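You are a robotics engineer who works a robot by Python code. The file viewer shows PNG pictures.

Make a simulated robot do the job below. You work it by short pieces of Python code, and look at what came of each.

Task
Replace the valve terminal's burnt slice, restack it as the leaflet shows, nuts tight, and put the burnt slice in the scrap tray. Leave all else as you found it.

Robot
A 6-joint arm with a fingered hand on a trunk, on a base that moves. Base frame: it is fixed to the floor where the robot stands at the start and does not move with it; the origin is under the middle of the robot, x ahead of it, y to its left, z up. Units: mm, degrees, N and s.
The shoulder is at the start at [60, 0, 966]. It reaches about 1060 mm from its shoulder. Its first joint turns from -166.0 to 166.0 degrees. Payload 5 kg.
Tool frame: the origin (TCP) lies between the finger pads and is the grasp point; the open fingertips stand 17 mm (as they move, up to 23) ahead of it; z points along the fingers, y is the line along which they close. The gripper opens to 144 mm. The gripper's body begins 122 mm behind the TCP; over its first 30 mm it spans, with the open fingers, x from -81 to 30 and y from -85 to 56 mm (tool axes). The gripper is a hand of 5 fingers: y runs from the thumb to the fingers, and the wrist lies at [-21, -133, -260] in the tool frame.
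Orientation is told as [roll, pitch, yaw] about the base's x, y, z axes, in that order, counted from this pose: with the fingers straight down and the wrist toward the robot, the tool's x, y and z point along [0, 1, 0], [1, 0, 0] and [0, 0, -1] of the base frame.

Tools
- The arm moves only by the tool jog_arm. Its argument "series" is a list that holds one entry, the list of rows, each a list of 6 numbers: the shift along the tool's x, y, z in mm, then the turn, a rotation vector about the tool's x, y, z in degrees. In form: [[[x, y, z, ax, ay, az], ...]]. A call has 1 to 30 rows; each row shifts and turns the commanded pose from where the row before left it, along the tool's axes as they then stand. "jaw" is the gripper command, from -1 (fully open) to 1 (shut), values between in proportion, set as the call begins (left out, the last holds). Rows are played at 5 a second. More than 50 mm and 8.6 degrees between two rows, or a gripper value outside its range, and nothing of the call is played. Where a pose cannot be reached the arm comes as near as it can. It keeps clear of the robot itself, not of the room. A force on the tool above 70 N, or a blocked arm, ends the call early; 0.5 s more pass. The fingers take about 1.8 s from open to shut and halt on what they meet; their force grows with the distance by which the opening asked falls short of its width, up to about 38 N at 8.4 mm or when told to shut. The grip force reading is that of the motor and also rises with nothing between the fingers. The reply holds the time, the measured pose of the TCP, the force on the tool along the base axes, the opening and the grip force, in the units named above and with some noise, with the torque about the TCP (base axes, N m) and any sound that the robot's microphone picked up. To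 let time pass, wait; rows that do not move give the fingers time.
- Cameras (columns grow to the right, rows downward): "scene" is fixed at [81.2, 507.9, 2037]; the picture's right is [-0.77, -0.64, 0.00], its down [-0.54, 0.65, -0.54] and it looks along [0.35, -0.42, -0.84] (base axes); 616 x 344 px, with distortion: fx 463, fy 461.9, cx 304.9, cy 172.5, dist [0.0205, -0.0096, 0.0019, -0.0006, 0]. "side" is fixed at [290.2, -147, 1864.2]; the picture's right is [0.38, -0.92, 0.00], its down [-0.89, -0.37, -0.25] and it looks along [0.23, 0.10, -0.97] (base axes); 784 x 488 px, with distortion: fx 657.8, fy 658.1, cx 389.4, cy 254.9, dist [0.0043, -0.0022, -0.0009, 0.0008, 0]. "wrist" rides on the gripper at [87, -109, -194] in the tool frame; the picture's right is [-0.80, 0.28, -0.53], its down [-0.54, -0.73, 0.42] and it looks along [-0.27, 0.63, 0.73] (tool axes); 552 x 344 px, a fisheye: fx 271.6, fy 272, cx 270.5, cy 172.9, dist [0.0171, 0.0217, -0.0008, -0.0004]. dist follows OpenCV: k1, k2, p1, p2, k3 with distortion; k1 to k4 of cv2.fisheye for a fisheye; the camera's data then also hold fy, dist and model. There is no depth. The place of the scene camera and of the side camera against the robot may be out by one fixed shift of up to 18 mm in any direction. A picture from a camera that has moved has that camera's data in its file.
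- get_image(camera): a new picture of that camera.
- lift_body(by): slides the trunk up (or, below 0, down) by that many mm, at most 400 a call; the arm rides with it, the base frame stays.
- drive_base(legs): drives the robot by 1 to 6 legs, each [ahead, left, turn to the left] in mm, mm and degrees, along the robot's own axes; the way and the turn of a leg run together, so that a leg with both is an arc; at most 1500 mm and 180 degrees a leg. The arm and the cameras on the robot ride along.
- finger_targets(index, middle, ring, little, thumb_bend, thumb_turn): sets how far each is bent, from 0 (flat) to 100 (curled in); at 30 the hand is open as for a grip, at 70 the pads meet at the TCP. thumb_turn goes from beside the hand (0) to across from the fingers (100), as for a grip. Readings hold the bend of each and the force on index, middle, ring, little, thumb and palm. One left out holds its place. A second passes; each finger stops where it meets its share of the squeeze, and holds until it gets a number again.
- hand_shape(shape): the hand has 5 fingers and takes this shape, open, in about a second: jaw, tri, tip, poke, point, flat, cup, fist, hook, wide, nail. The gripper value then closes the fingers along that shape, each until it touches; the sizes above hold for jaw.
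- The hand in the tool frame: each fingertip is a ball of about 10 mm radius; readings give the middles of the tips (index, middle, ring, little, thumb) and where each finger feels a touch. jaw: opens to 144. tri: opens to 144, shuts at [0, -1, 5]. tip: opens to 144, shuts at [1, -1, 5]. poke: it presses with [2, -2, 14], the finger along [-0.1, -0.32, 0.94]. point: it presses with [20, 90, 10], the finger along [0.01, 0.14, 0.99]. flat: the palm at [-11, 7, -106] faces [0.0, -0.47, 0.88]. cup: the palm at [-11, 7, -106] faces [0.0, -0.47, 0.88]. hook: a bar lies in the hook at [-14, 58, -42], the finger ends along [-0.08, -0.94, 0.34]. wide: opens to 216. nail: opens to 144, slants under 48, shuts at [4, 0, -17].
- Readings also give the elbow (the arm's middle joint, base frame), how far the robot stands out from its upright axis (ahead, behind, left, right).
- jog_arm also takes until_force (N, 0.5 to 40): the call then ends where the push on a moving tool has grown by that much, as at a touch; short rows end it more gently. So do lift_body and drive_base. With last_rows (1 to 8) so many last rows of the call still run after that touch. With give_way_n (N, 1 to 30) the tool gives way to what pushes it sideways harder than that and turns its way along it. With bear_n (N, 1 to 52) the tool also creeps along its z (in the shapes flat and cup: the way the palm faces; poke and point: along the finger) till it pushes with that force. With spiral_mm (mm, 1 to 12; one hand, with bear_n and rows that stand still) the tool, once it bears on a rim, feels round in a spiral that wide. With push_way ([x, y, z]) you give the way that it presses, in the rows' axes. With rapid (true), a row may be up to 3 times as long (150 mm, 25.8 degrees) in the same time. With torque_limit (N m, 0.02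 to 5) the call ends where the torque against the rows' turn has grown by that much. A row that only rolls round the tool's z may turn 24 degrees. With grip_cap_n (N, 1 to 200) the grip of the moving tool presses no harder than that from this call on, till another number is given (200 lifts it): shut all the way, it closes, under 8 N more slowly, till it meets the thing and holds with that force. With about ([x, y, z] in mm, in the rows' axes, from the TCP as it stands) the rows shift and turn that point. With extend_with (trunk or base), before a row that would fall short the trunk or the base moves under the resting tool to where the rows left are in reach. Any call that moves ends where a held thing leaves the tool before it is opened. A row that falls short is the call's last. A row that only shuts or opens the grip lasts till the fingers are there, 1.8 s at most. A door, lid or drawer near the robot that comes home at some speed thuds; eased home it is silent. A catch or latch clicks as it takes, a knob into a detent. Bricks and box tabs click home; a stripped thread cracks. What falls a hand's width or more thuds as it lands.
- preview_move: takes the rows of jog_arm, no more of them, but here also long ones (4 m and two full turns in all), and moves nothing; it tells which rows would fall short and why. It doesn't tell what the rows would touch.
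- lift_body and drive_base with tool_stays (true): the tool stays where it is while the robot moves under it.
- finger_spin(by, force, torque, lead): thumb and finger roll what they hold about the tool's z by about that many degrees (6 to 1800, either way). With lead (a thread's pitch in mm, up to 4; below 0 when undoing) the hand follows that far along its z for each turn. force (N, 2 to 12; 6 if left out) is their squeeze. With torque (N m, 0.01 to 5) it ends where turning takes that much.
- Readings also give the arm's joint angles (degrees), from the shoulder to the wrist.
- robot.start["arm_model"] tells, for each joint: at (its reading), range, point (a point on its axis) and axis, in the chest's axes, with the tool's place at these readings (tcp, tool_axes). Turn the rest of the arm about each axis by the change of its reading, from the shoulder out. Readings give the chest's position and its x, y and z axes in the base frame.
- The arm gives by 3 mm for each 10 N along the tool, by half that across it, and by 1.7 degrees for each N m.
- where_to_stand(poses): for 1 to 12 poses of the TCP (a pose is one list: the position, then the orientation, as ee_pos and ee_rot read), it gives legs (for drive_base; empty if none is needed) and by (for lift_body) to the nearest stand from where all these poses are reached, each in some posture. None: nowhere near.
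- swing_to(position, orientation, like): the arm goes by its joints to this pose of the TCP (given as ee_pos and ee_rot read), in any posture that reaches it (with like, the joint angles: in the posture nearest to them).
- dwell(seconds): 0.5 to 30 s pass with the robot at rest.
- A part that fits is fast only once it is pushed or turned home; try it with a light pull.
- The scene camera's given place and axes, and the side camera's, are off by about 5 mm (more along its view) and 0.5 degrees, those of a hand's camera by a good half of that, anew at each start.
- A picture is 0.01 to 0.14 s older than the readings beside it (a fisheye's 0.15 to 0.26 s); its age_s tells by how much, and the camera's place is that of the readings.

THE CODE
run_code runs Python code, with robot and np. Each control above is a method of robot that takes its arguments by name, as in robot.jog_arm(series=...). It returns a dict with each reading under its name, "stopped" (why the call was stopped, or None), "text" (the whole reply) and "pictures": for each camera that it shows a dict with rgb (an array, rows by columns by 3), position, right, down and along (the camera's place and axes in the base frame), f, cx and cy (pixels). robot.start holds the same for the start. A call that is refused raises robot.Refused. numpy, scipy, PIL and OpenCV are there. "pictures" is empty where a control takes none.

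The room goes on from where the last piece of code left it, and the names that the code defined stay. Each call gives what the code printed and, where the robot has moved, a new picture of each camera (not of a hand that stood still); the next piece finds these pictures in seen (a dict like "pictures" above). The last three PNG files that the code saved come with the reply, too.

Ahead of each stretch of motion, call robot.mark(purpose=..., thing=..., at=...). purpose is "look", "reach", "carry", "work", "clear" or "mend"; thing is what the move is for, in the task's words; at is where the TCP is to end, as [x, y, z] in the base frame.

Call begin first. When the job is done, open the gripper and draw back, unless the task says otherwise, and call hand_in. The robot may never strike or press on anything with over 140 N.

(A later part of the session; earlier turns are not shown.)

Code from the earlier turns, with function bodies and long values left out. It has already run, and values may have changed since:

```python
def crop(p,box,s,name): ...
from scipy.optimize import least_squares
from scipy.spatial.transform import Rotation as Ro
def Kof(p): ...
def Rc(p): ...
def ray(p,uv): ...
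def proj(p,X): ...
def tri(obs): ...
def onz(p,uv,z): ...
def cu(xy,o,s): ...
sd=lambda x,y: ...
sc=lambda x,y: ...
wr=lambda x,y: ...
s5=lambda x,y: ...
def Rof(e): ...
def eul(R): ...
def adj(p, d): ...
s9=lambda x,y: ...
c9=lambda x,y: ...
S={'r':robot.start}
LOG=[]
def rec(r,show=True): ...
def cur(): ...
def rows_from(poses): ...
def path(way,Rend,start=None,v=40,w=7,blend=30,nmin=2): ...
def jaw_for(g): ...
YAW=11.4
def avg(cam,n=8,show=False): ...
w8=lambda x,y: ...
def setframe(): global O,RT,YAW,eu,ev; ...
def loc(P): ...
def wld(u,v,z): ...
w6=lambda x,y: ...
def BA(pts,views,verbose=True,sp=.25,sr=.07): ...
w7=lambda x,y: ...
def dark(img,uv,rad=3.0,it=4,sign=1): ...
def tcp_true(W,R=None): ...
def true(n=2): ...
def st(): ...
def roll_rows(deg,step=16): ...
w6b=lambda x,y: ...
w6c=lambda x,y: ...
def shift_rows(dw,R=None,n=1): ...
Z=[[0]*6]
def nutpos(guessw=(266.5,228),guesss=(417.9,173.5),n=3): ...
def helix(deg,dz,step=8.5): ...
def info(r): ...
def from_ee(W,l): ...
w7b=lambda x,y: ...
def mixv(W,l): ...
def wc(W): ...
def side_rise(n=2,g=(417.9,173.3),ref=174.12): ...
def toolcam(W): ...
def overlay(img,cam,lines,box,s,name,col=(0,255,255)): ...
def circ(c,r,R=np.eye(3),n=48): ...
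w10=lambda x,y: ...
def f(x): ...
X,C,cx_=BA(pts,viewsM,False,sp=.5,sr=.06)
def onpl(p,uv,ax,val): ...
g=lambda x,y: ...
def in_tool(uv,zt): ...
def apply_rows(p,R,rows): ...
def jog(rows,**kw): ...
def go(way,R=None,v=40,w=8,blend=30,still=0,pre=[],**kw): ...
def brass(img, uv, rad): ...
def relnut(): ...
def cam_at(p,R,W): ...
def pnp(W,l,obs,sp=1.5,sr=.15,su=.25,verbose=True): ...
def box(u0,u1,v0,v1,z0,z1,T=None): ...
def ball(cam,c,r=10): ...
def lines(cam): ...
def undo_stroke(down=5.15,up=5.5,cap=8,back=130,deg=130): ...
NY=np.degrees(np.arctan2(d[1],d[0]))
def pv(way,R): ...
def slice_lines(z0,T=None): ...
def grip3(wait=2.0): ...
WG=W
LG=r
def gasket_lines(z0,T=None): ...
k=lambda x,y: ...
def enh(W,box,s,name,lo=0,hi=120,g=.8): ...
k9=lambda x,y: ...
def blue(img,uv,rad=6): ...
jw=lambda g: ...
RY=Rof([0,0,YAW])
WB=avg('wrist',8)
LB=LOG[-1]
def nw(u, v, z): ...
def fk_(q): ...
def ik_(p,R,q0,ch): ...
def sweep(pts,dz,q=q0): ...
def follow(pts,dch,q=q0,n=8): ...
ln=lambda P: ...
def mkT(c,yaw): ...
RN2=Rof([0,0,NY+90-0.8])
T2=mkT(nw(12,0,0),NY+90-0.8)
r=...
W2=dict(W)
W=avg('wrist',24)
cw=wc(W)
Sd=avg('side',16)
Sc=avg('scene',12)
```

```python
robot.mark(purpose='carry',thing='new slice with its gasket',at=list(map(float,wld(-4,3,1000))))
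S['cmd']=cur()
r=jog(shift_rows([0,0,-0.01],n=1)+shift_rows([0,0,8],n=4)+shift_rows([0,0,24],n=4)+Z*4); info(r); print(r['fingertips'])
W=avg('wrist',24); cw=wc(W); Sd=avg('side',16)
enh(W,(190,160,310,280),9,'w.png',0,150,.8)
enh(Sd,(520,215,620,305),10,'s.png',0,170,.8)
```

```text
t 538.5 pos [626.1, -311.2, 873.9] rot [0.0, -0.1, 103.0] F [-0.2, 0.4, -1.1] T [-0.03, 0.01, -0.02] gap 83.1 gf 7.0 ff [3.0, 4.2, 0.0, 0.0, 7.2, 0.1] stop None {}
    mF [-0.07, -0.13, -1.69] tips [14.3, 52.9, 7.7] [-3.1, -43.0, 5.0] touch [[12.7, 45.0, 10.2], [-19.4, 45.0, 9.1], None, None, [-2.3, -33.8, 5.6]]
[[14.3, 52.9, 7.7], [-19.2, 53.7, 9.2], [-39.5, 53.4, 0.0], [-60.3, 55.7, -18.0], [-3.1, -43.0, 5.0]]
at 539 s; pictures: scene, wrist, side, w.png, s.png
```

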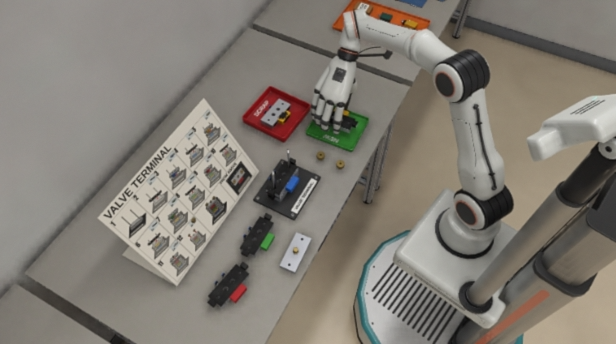

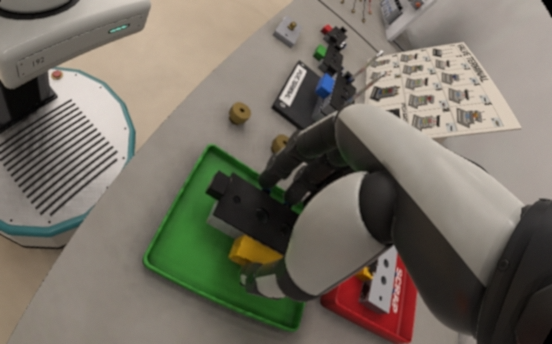

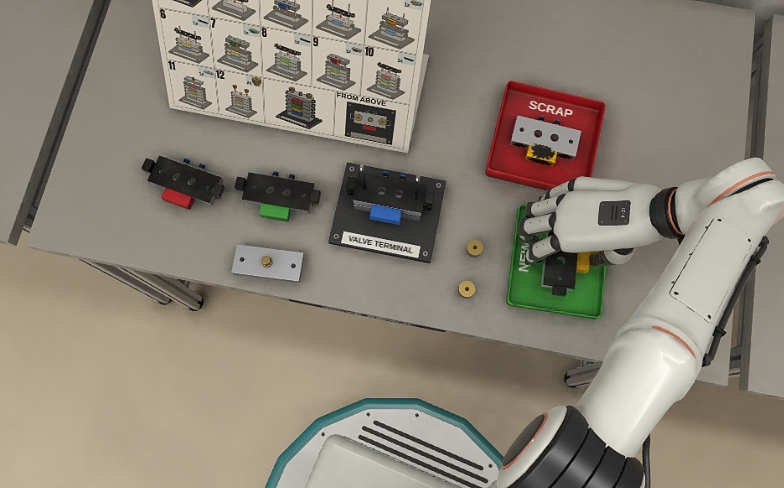

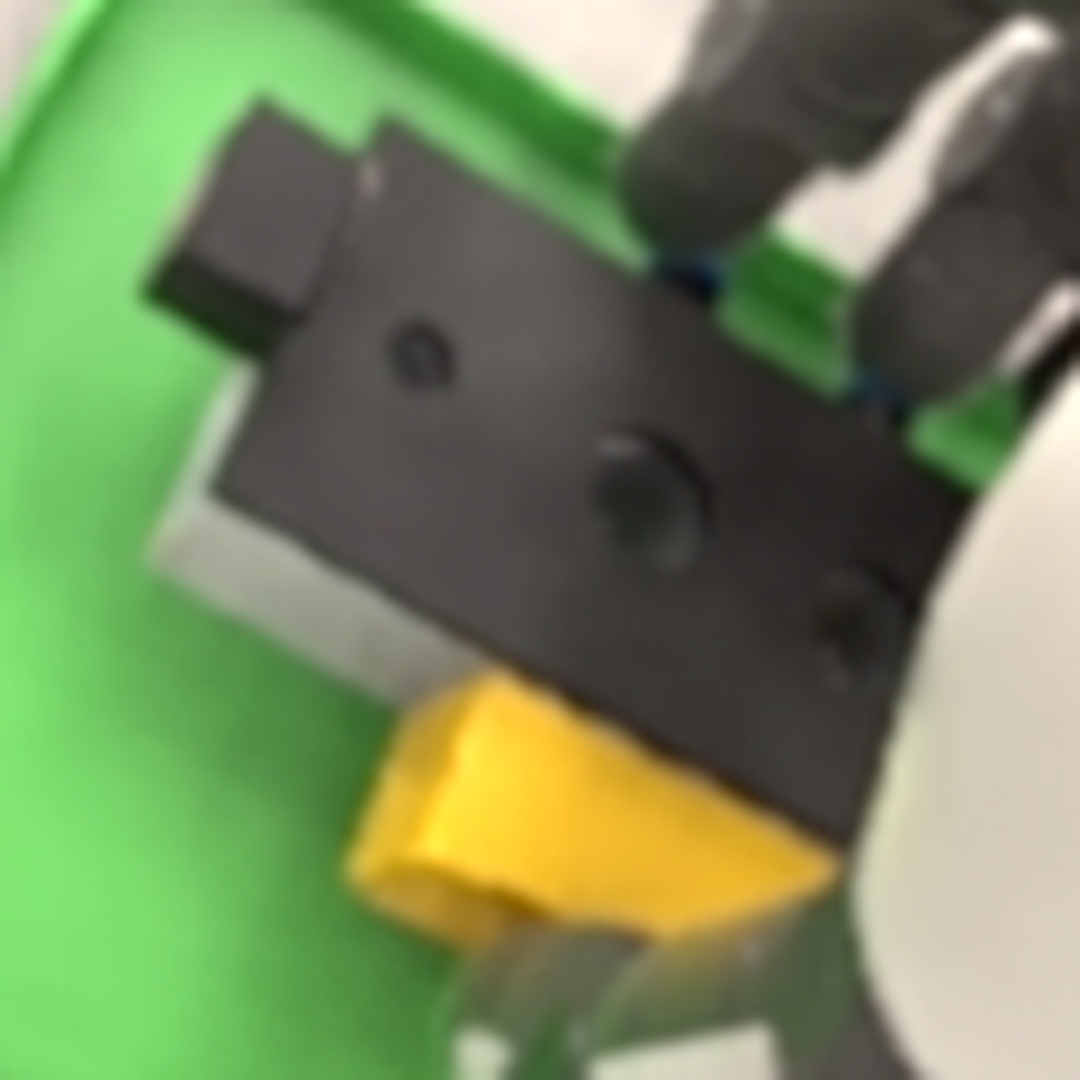

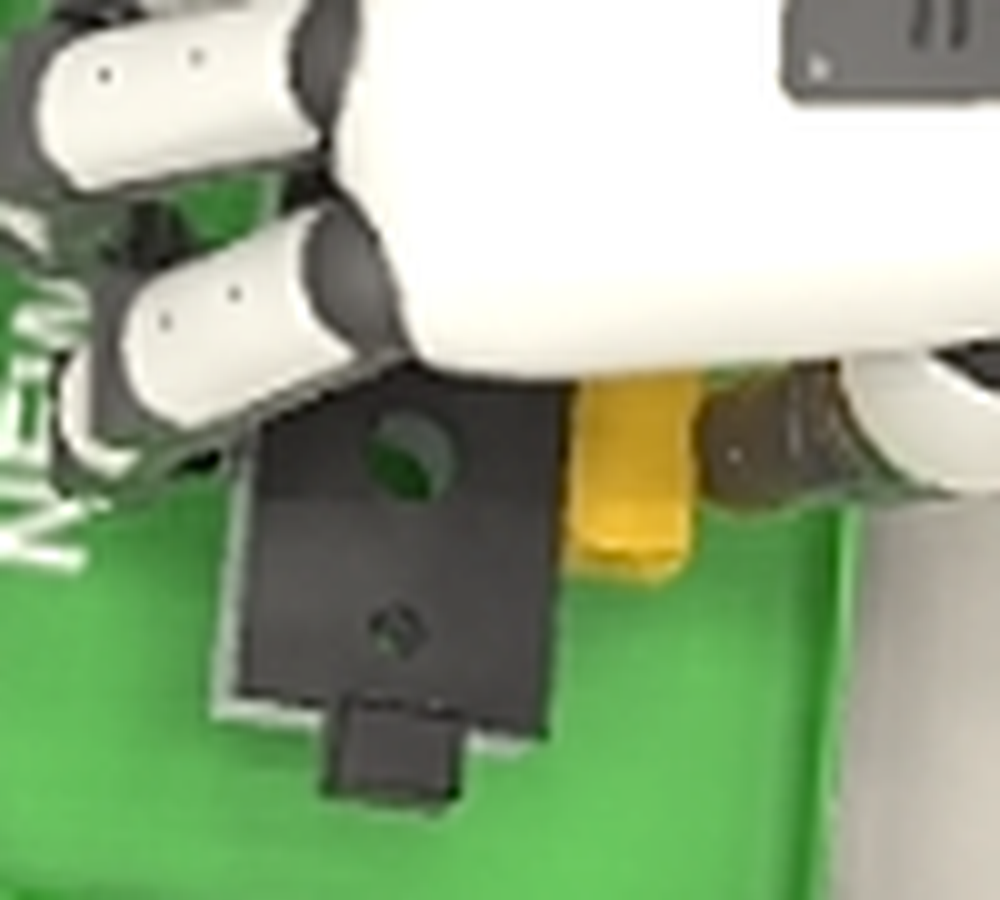

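```python
F0=np.array([[0,1,0],[1,0,0],[0,0,-1.]]).T  # slice (u,v,z) -> tool axes
def spose(x): return x[:3],Ro.from_rotvec(np.radians(x[3:6])).as_matrix()@F0
def fit_slice(W,pts,lines=[],side=None,x0=[-3,3,20,0,0,0],org=(190,160),s=9,verbose=True):
    tc=cam_at(np.zeros(3),np.eye(3),W)
    P=np.array([a for a,_ in pts],float); U=np.array([cu(b,org,s) for _,b in pts])
    def f(x):
        t,R=spose(x); e=list(((proj(tc,P@R.T+t)-U)).ravel())
        for (u,z),b in lines:
            L=proj(tc,np.array([[u,v,z] for v in np.linspace(-55,55,221)])@R.T+t); q=np.array(cu(b,org,s)); i=np.argmin(np.linalg.norm(L-q,axis=1)); i=min(i,219); d=L[i+1]-L[i]; d/=np.linalg.norm(d); e.append(d[0]*(q-L[i])[1]-d[1]*(q-L[i])[0])
        if side:
            sp,so,ss,(p,Rt)=side
            Q=np.array([a for a,_ in sp],float); V=np.array([cu(b,so,ss) for _,b in sp])
            e+=list((proj(C['side'],(Q@R.T+t)@Rt.T+p+x[6:9])-V).ravel())+list(x[6:9]/1.2*.3)
        return np.array(e)
    sol=least_squares(f,np.r_[x0,np.zeros(3 if side else 0)])
    cov=np.linalg.inv(sol.jac.T@sol.jac)*max(.25,np.std(sol.fun))**2
    if verbose: print('x',sol.x,'sd',np.sqrt(np.diag(cov)),'\nres',np.round(sol.fun,1))
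    return sol.x[:6]
pts=[((23.7,55,21),(385,110)),((-23.7,55,19),(210,492)),((10,69.5,30.5),(259,93)),((-10,69.5,30.5),(185,243)),((-10,56.5,30.5),(297,313)),((-10,69.5,19),(138,291)),((-24,54.5,0),(148,556)),((-44.5,23.5,18),(418,855)),((-24,23.5,18),(490,672)),((-44.5,23.5,1),(343,878)),((0,42,21),(422,355)),((0,14,21),(652,498)),((0,-14,21),(870,625))]
lines=[((23.7,21),(975,490)),((23.7,21),(780,362)),((-23.7,19),(845,848))]
x1=fit_slice(W,pts,lines)
sp=[((23.7,55,19),(238,692)),((-23.7,55,21),(548,738)),((24,54.5,0),(211,712)),((0,42,21),(400,632)),((0,14,21),(413,456)),((-44.5,23.5,18),(692,553))]
x2=fit_slice(W,pts,lines,side=(sp,(520,215),10,cur()))
def show_held(W,x,name='w.png',box_=(190,160,310,280),s=9,extra=[]):
    t,R=spose(x); T=lambda u,v,z: R@np.array([u,v,z])+t
    W2=dict(W); W2['rgb']=(np.clip(W['rgb']/150.,0,1)**.8*255).astype(np.uint8)
    ci=lambda u,v,z,r: np.array([T(u+r*np.cos(a),v+r*np.sin(a),z) for a in np.linspace(0,6.3,24)])
    overlay(W2,cam_at(np.zeros(3),np.eye(3),W),slice_lines(0,T)+gasket_lines(19,T)+[ci(0,42,21,3.8),ci(0,14,21,7),ci(0,-14,21,7)]+extra,box_,s,name)
show_held(W,x2)
```

```text
x [-4.82 10.38 21.32  2.48  0.51 -0.64] sd [0.41 0.53 0.74 0.57 0.58 0.35] 
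res [ 0.8  0.2  0.1 -0.1  0.4 -0.6 -0.4  0.2  0.5  0.8 -0.3  0.5 -0.8  0.4  0.3 -0.8 -0.2 -1.2 -0.2  0.7 -0.1  0.1  0.  -0.  -0.2  0.2 -0.4 -0.   0.2]
x [-4.63 10.35 21.2   2.42  0.75 -0.82 -0.15 -1.85 -0.06] sd [0.32 0.46 0.64 0.49 0.45 0.26 0.57 0.63 1.62] 
res [ 0.7  0.1  0.1 -0.1  0.3 -0.7 -0.4  0.2  0.5  0.8 -0.4  0.5 -0.9  0.4  0.3 -0.7 -0.2 -1.2 -0.1  0.8 -0.1  0.1  0.  -0.1 -0.3  0.1 -0.5 -0.1  0.2
 -0.5 -0.1 -0.  -0.5 -0.2  0.3 -0.1 -0.3  0.2 -0.1  0.4  0.6 -0.  -0.5 -0. ]
at 539 s; pictures: w.png
```

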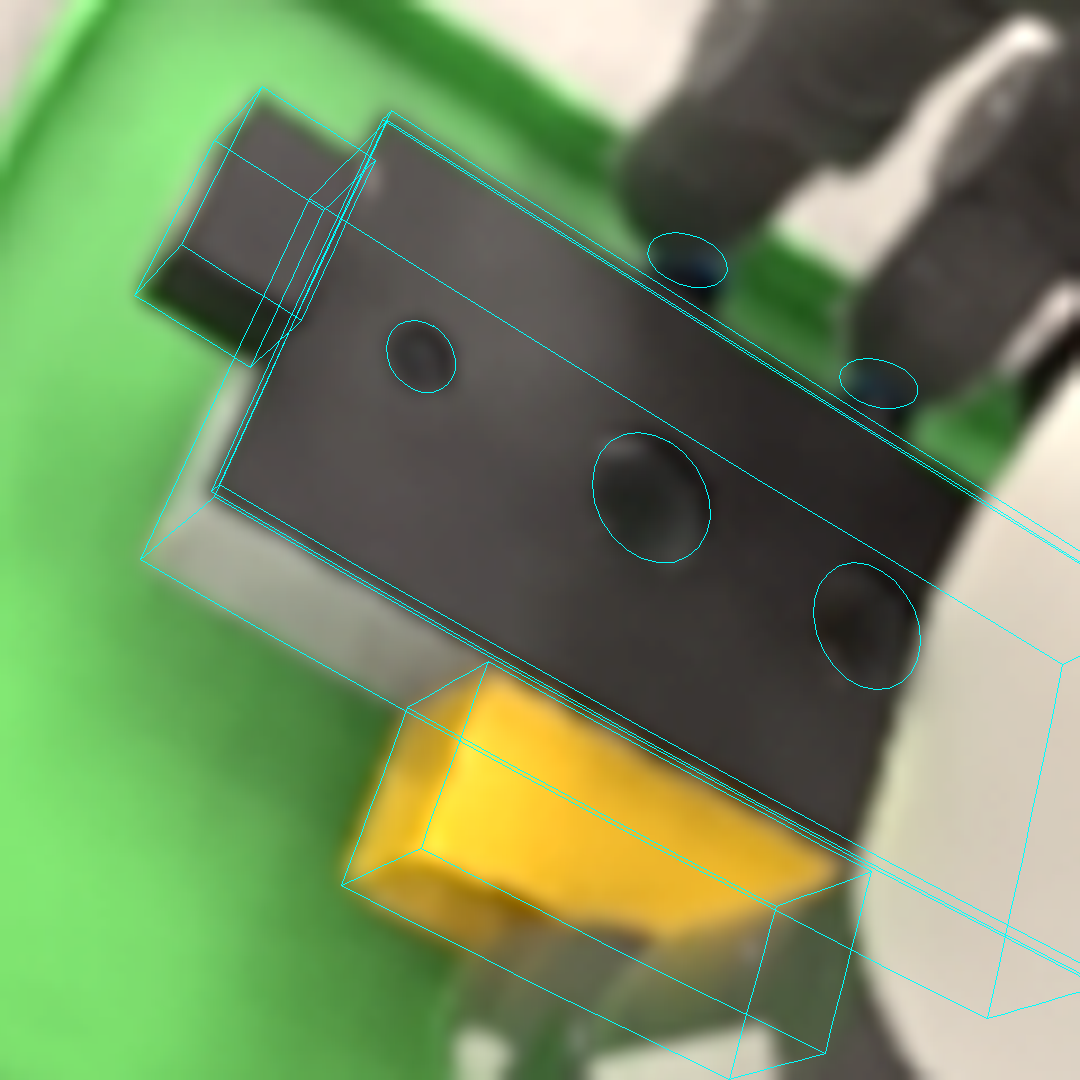

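```python
enh(WG,(190,160,310,280),9,'a.png',0,150,.8)
print(LG['ee_pos'],LG['ee_rot'],loc(np.array(LG['ee_pos'])),LG['fingertips'],LG['touch'])
for l in LOG:
    if 439<l['time']<452: print(l['time'],loc(np.array(l['ee_pos'])),l['ee_rot'],l['force'],l['finger forces'])
print(loc(np.array(LB['ee_pos'])))
enh(WB,(190,160,310,280),9,'b.png',0,200,.8)
```

```text
[609.7, -15.8, 998.7] [0.2, 0.0, 11.5] [ -4.21   1.28 998.7 ] [[13.1, 46.1, 10.6], [-18.4, 47.7, 11.5], [-39.1, 59.6, 0.3], [-59.7, 60.0, -18.3], [-3.3, -44.2, 6.2]] [[12.5, 42.1, 10.6], [-17.8, 42.4, 12.1], None, None, [-3.2, -38.2, 6.9]]
439.8 [ -3.32   2.63 917.  ] [0.1, 0.0, 11.5] [-0.8, 0.6, 1.0] [0.0, 0.1, 0.0, 0.0, 0.1, 0.0]
441.0 [ -6.29   1.6  919.8 ] [0.2, 0.1, 11.5] [-10.3, -0.1, 10.7] [0.0, 0.0, 0.0, 0.0, 0.0, 0.0]
443.0 [ -4.81   1.81 919.3 ] [0.1, 0.0, 11.4] [-3.0, -0.4, 2.4] [3.4, 0.6, 0.0, 0.0, 7.3, 0.0]
444.2 [ -4.87   1.52 918.7 ] [0.1, 0.0, 11.4] [-2.5, -1.0, 3.2] [4.4, 1.1, 0.1, 0.0, 8.3, 0.0]
448.4 [ -4.21   1.28 998.7 ] [0.2, 0.0, 11.5] [-0.4, 0.4, -1.7] [5.4, 2.4, 0.0, 0.1, 7.8, 0.0]
451.6 [-27.1  187.05 856.4 ] [0.2, 0.1, 11.5] [-0.3, -0.6, -1.4] [5.3, 2.4, 0.0, 0.0, 7.9, 0.1]
[ -2.83   3.04 998.2 ]
at 539 s; pictures: a.png, b.png
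```

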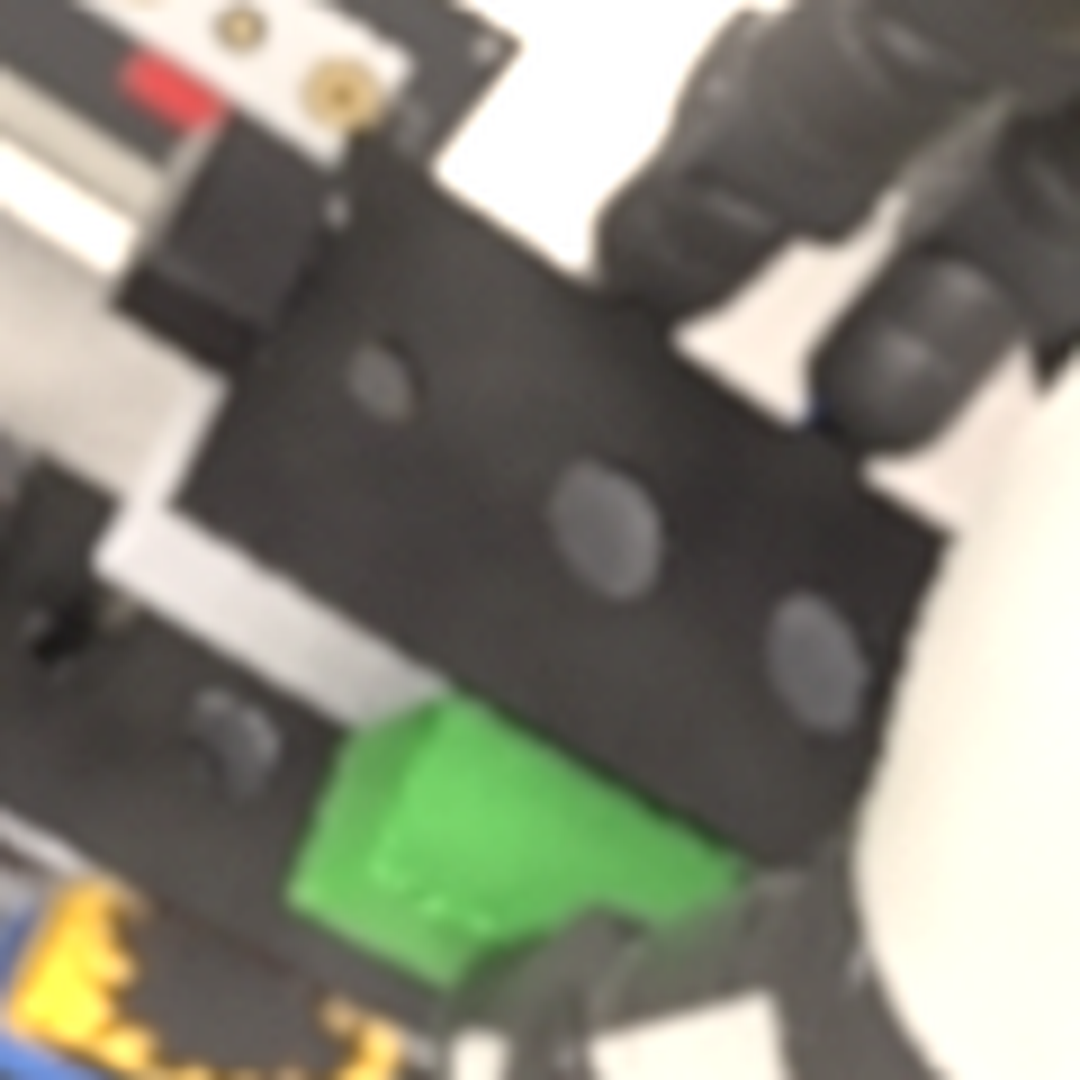

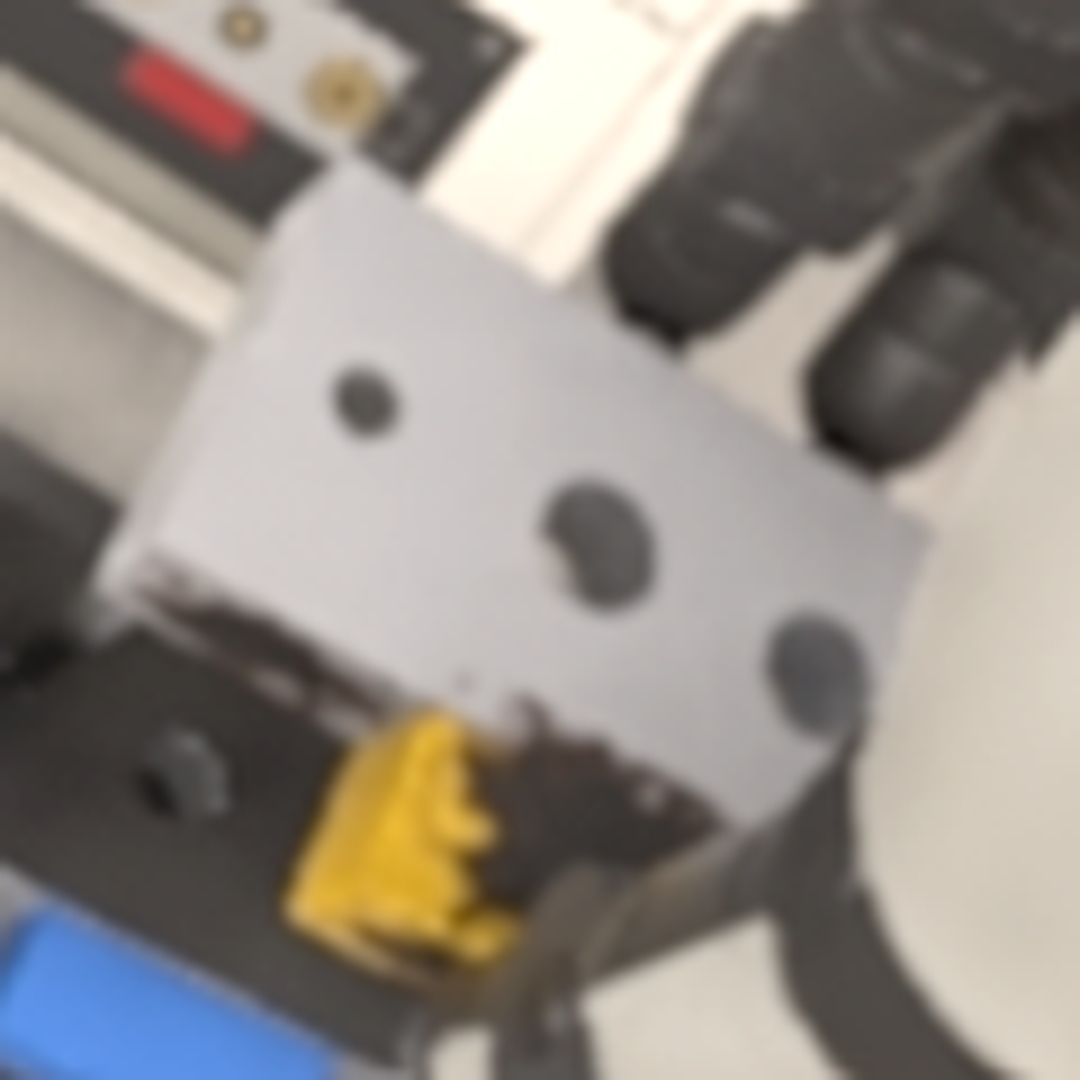

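```python
ptsG=[((-23.7,55,19),(170,510)),((10,69.5,30.5),(232,120)),((-10,69.5,30.5),(150,250)),((-10,56.5,30.5),(265,327)),((-10,69.5,19),(107,303)),((-24,54.5,0),(92,563)),((-44.5,23.5,18),(375,868)),((-24,23.5,18),(448,692)),((-44.5,23.5,1),(285,895)),((0,42,21),(386,380)),((0,14,21),(611,526)),((0,-14,21),(820,660))]
lnG=[((23.7,21),(440,180)),((23.7,21),(750,392)),((23.7,21),(945,533)),((-23.7,19),(748,858))]
xG=fit_slice(WG,ptsG,lnG)
ptsB=[((24,54.5,19),(350,145)),((-24,54.5,0),(95,585)),((-24,23.5,18),(432,712)),((-44.5,23.5,1),(283,912)),((0,42,19),(366,402)),((0,14,19),(598,545)),((0,-14,19),(818,674))]
lnB=[((24,19),(415,192)),((24,19),(750,405)),((24,19),(930,530)),((-24,19),(725,835))]
xB=fit_slice(WB,ptsB,lnB)
# screws in those pictures
for nm,Wx,Lx in (('G',WG,LG),('B',WB,LB)):
    c=cam_at(np.array(Lx['ee_pos']),Rof(Lx['ee_rot']),Wx); print(nm,{k:np.round(proj(c,X[k]),1).tolist() for k in ('FL','FR','BL')})
crop(WB,(115,180,260,344),6,'a.png')
```

```text
x [-2.32  6.76 25.22  2.69  2.35  0.68] sd [0.61 0.69 1.   0.75 0.83 0.52] 
res [ 0.2 -0.7  0.5 -1.9  0.   0.8  0.3  1.1 -0.5  0.3  0.7  0.7 -0.7 -0.1 -0.7 -1.   0.4  0.6 -0.  -0.4 -0.  -0.1  0.2  0.1  0.3  0.6 -0.1 -0.1]
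x [-2.66  6.26 24.05  0.24  0.79 -0.22] sd [0.75 1.23 1.66 1.44 1.51 0.87] 
res [ 0.1  0.5 -0.1  0.4  0.4 -1.3  0.5  0.5  0.1 -0.4  0.  -0.5 -0.4 -0.5 -0.1  0.3 -0.7  2.1]
G {'FL': [[135.0, 280.3]], 'FR': [[233.1, 327.4]], 'BL': [[175.5, 206.1]]}
B {'FL': [[134.9, 280.9]], 'FR': [[232.8, 328.2]], 'BL': [[175.6, 206.5]]}
at 539 s; pictures: a.png
```

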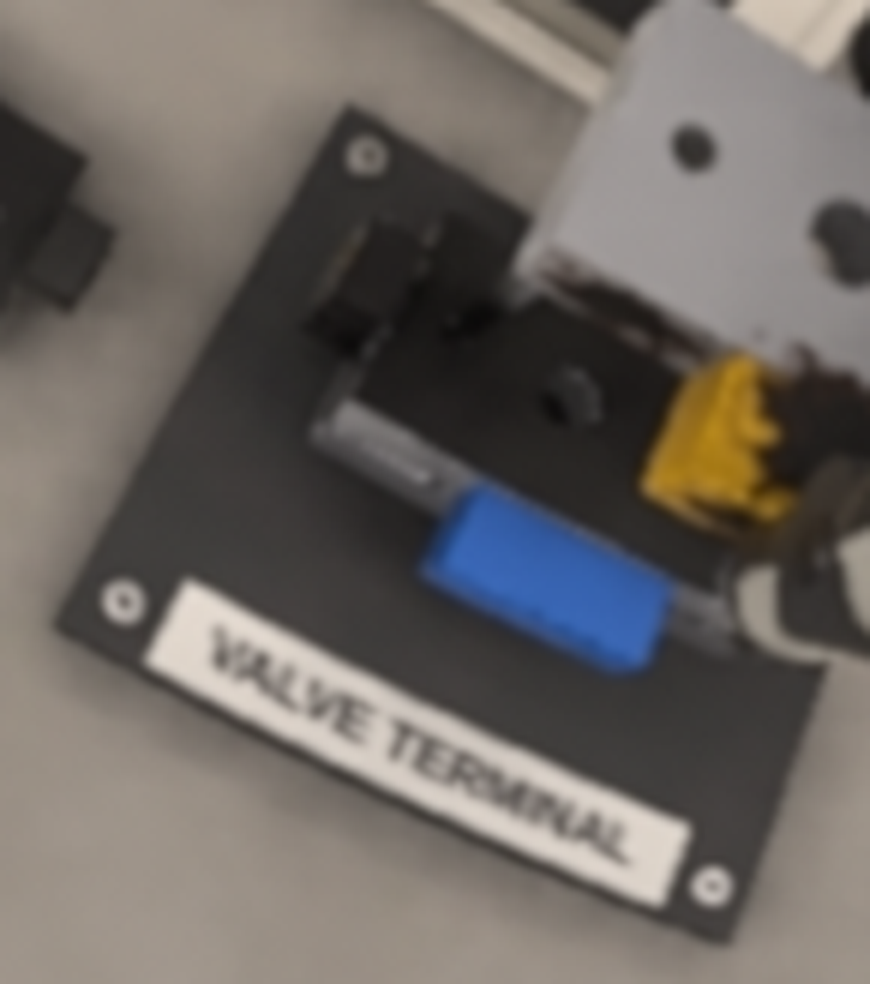

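```python
xN=np.array([-3.9,8.3,17.8,2.0,0.0,-0.7])
def tool_for(x,u,v,z0,yaw=None):
    R=Rof([0,0,YAW if yaw is None else yaw])@Ro.from_rotvec(np.radians(x[3:6])).as_matrix().T
    return wld(u,v,z0)-R@x[:3],R
def held_at(x,p,R):
    t,Rs=spose(x); Rw=RY@F0; M=Rw.T@R@Rs
    return loc(p+R@t),np.degrees(Ro.from_matrix(M).as_rotvec()),[loc(p+R@(t+Rs@[0,s*42,0])) for s in (1,-1)]
def screws(W,l,names=('FL','FR','BL')):
    c=cam_at(np.array(l['ee_pos']),Rof(l['ee_rot']),W); out=[]
    for k in names:
        uv=proj(c,X[k])[0]
        try: out.append((k,dark(W['rgb'],uv,rad=4.0,it=6,sign=-1)))
        except Exception as e: print(k,e)
    return out
for nm,Wx,Lx,xx in (('G',WG,LG,np.array([-1.6,4.8,21.7,2.5,1.5,.7])),('B',WB,LB,np.array([-2.7,3.2,20.4,0,0,-.2]))):
    ob=screws(Wx,Lx); print(ob); pp=pnp(Wx,Lx,ob); print(nm,loc(pp[0]),eul(pp[1]),held_at(xx,*pp))
pt,Rt=tool_for(xN,0,0,974)
robot.mark(purpose='carry',thing='new slice with its gasket',at=list(map(float,pt)))
p0=cur()[0]
r=go([wld(-25,-245,1003),pt+[0,0,16],pt],Rt,v=22,w=6,blend=[70,14],still=3); info(r)
W=avg('wrist',16); L=dict(LOG[-1]); ob=screws(W,L); print(ob); pp=pnp(W,L,ob); print(held_at(xN,*pp)); print(held_at(xN,*cur()))
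show_held(W,x2)
crop(W,(115,150,320,344),5,'a.png')
```

```text
[('FL', array([135.06, 279.97])), ('FR', array([233.23, 327.26])), ('BL', array([175.25, 205.99]))]
pnp corr [-0.24 -0.27 -0.05  0.03 -0.02 -0.04] res [-0.06  0.13 -0.1  -0.05  0.17 -0.07]
G [ -4.5    1.06 998.65] [ 0.22 -0.02 11.46] (array([  0.31,  -0.45, 976.95]), array([ 1.72,  2.48, -0.61]), [array([  0.79,  41.53, 978.2 ]), array([ -0.16, -42.43, 975.7 ])])
[('FL', array([135.  , 279.95])), ('FR', array([233.12, 327.24])), ('BL', array([175.33, 205.57]))]
pnp corr [-1.03 -0.89 -0.38  0.01  0.   -0.12] res [-0.08  0.06 -0.14  0.01  0.23 -0.01]
B [ -4.02   2.37 997.82] [-0.29  0.1  11.48] (array([ -0.85,  -0.42, 977.43]), array([-0.29,  0.1 ,  0.3 ]), [array([ -1.07,  41.58, 977.22]), array([ -0.63, -42.42, 977.64])])
t 543.4 pos [605.1, -12.6, 987.8] rot [-0.4, -1.7, 10.7] F [-0.9, -0.2, -1.5] T [-0.01, 0.0, -0.01] gap 83.0 gf 6.7 ff [2.7, 4.0, 0.1, 0.1, 7.1, 0.1] stop None {}
    mF [0.19, -0.49, -1.8] tips [14.3, 52.9, 7.7] [-3.1, -43.0, 5.0] touch [[13.2, 46.8, 10.0], [-18.3, 46.3, 9.8], None, None, [-3.4, -33.6, 5.7]]
[('FL', array([137.3 , 281.79])), ('FR', array([238.22, 328.  ])), ('BL', array([176.86, 205.02]))]
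pnp corr [ 0.04 -0.75  0.69 -0.04  0.01 -0.08] res [-0.12 -0.13  0.09  0.06  0.09  0.1 ]
(array([  0.57,   0.43, 970.97]), array([-0.45,  0.32, -0.07]), [array([  0.62,  42.43, 970.64]), array([  0.51, -41.57, 971.3 ])])
(array([  0.69,   1.2 , 970.28]), array([-0.41,  0.3 ,  0.01]), [array([  0.69,  43.19, 969.98]), array([  0.69, -40.8 , 970.58])])
at 543 s; pictures: scene, wrist, side, w.png, a.png
```

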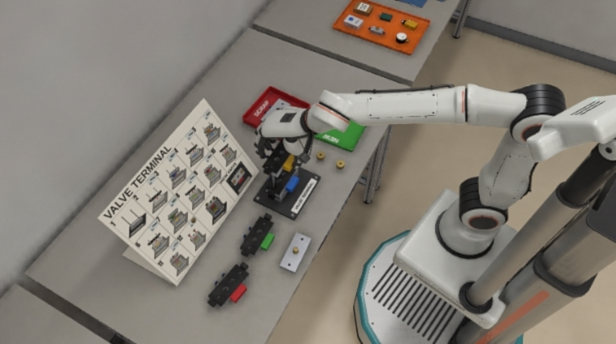

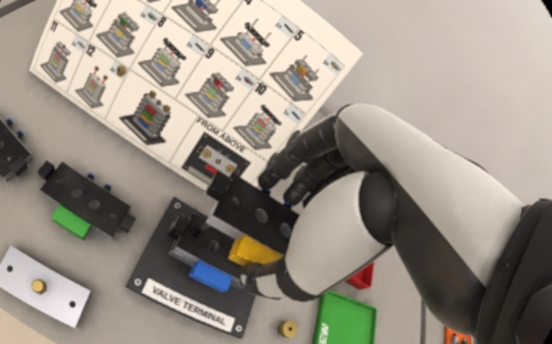

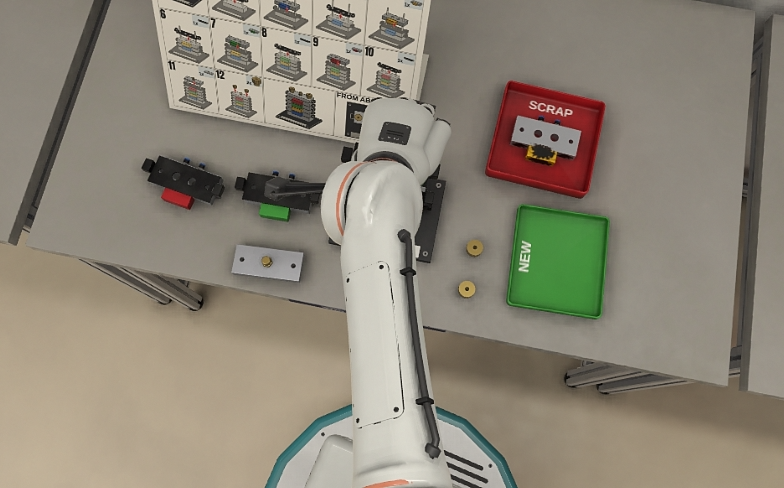

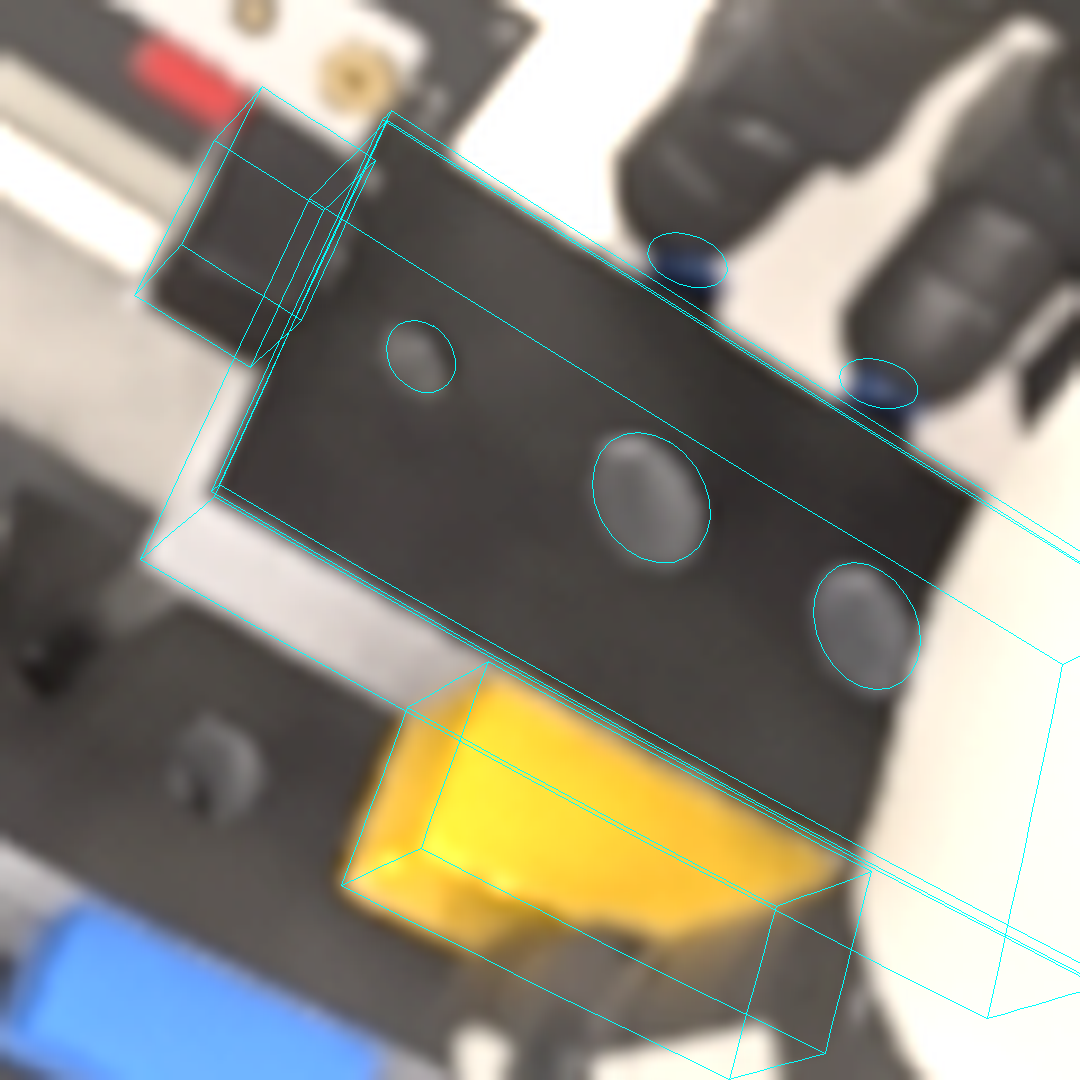

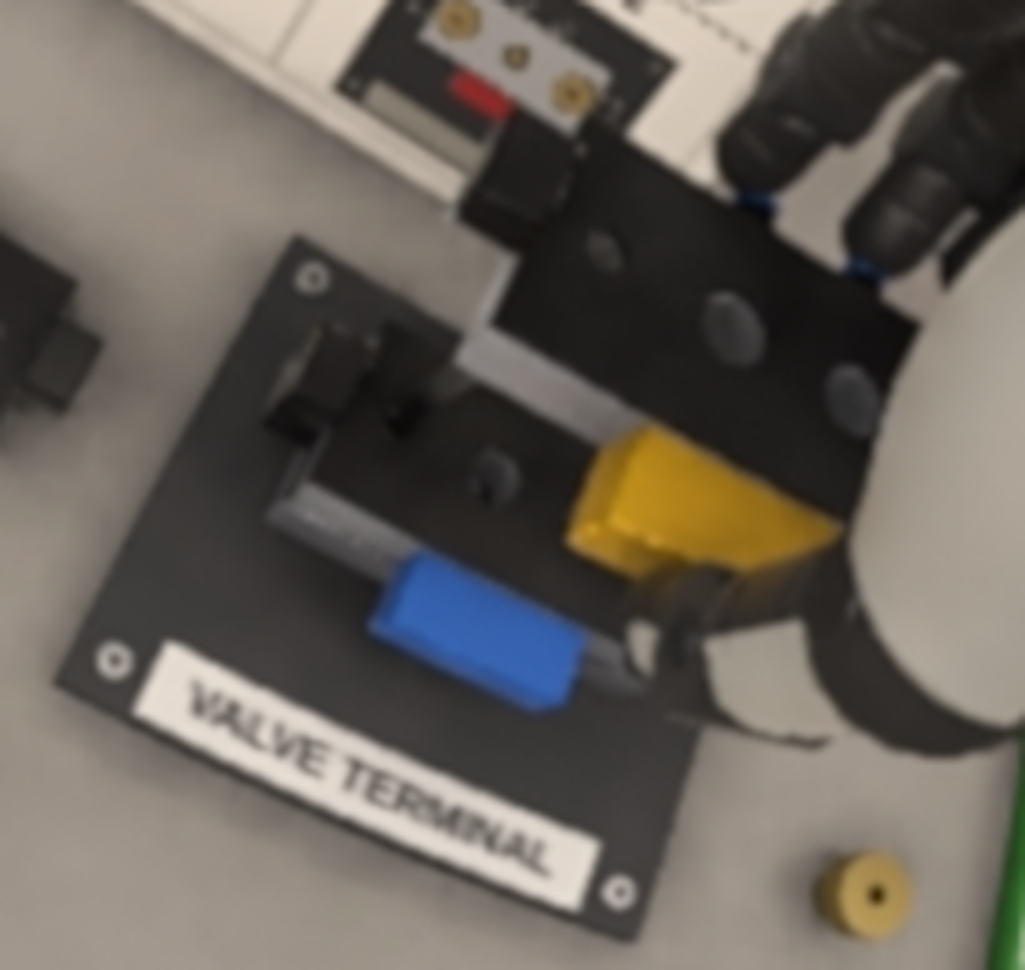

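```python
robot.mark(purpose='carry',thing='new slice onto the rods',at=list(map(float,tool_for(xN,0,0,876)[0])))
S['cmd']=cur()
dw=lambda du,dv,dz: wld(du,dv,dz)-wld(0,0,0)
r=jog(shift_rows(dw(-0.8,-0.8,-0.5))+shift_rows(dw(0,0,-15),n=8)+Z*2,until_force=3); info(r)
W=avg('wrist',12); L=dict(LOG[-1]); ob=screws(W,L); pp=pnp(W,L,ob); print(held_at(xN,*pp))
show_held(W,x2)
```

```text
t 544.7 pos [604.4, -13.7, 988.1] rot [-0.4, -1.7, 10.7] F [0.1, -0.6, 0.2] T [0.02, -0.03, 0.01] gap 83.1 gf 7.3 ff [2.8, 4.2, 0.0, 0.1, 7.4, 0.1] stop stopped in row 4: the force on the tool changed by as much as was asked; the commanded pose now lies on the row's line, as far along as the tool got {}
    mF None tips [14.3, 52.9, 7.7] [-3.1, -43.0, 5.0] touch [[13.0, 45.5, 9.8], [-18.9, 46.1, 9.0], None, None, [-3.2, -34.1, 6.1]]
pnp corr [-0.16 -0.66 -0.24 -0.01 -0.01 -0.05] res [-0.12  0.03 -0.03 -0.06  0.17  0.06]
(array([ -0.5 ,  -0.37, 970.34]), array([-0.42,  0.3 , -0.04]), [array([ -0.47,  41.63, 970.03]), array([ -0.53, -42.37, 970.65])])
at 545 s; pictures: scene, wrist, side, w.png
```

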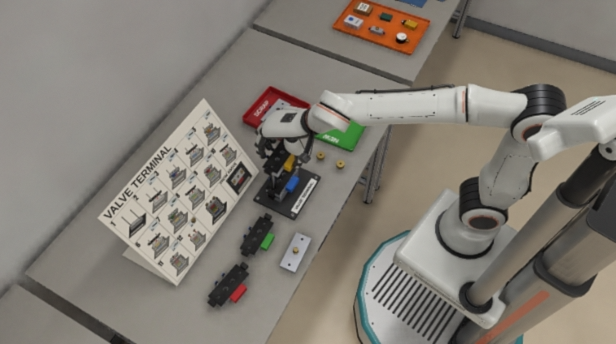

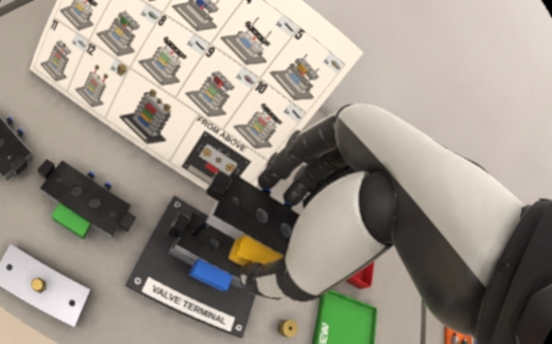

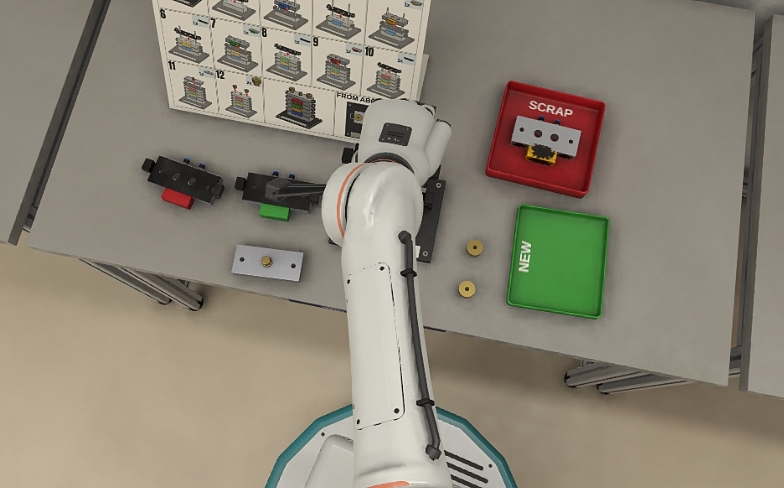

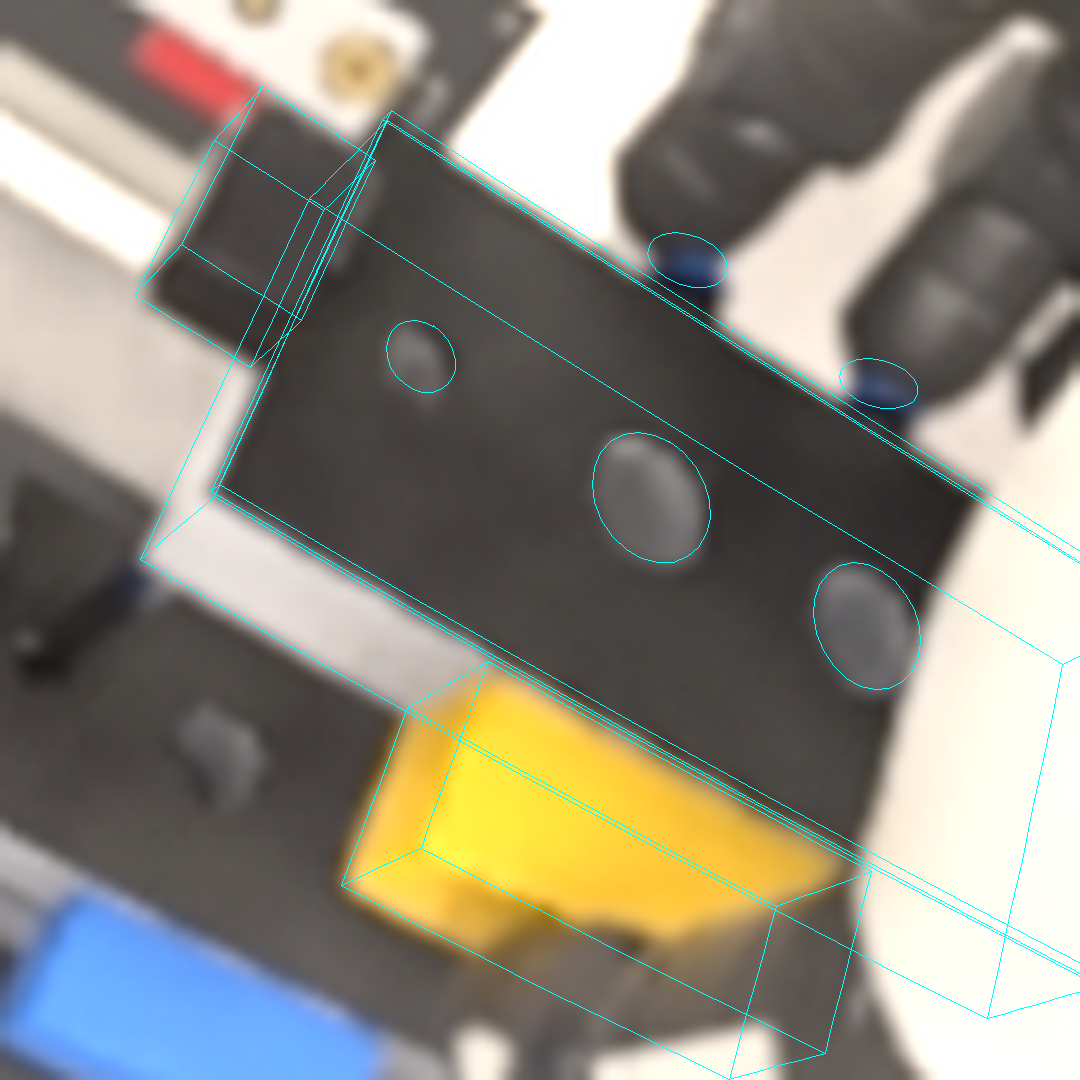

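```python
g=robot.get_image(camera='wrist'); print(g.keys()); print(g['text'][:300])
r=rec(robot.dwell(seconds=1.0)); info(r); print(r['text'])
Sc=avg('scene',24)
t,Rs=spose(xN); p,R=pp
TT=lambda u,v,z: p+R@(t+Rs@[u,v,z])
overlay(Sc,C['scene'],slice_lines(0,TT)+[np.array([wld(0,s*42,876),wld(0,s*42,966.5)]) for s in (1,-1)],(245,130,325,215),12,'c.png')
enh(Sc,(245,130,325,215),12,'a.png',0,180)
```

```text
dict_keys(['stopped', 'text', 'taken', 'pictures'])
taken
t 545.7 pos [604.7, -14.1, 988.2] rot [-0.4, -1.7, 10.7] F [-0.3, -0.7, -0.5] T [-0.01, -0.01, 0.0] gap 83.1 gf 7.1 ff [2.6, 4.2, 0.0, 0.0, 7.4, 0.0] stop None {}
    mF [-0.14, 0.1, -0.35] tips [14.3, 52.9, 7.7] [-3.1, -43.0, 5.0] touch [[13.4, 46.2, 10.0], [-19.1, 46.0, 9.1], None, None, [-3.7, -34.2, 6.1]]
time: 545.7
ee_pos: [604.7, -14.1, 988.2]
ee_rot: [-0.4, -1.7, 10.7]
force: [-0.3, -0.7, -0.5]
mean force: [-0.14, 0.1, -0.35]
wrist_torque: [-0.01, -0.01, 0.0]
finger_gap: 83.1
grasp_force: 7.1
shape: fingers
bend: [44.0, 44.0, 46.0, 47.0, 55.0, 100.0]
finger forces: [2.6, 4.2, 0.0, 0.0, 7.4, 0.0]
fingertips: [[14.3, 52.9, 7.7], [-19.2, 53.7, 9.2], [-39.5, 53.4, 0.0], [-60.3, 55.7, -18.0], [-3.1, -43.0, 5.0]]
touch: [[13.4, 46.2, 10.0], [-19.1, 46.0, 9.1], -, -, [-3.7, -34.2, 6.1]]
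joint angles: [-28.3, -6.0, 0.0, 112.1, -29.9, 44.2, 17.0]
elbow: [113.6, -253.6, 1321.9]
trunk travel left (down, up): [-375.0, 215.0]
robot x, y, heading: [51.7, -255.0, -0.2]
stands out: [650.0, 319.0, 320.0, 319.0]
chest position: [52.9, -251.5, 967.0]
chest axes: [[1.0, 0.0, -0.0006], [0.0, 1.0, -0.0009], [0.0006, 0.0009, 1.0]]
at 546 s; pictures: scene, wrist, side, c.png, a.png
```

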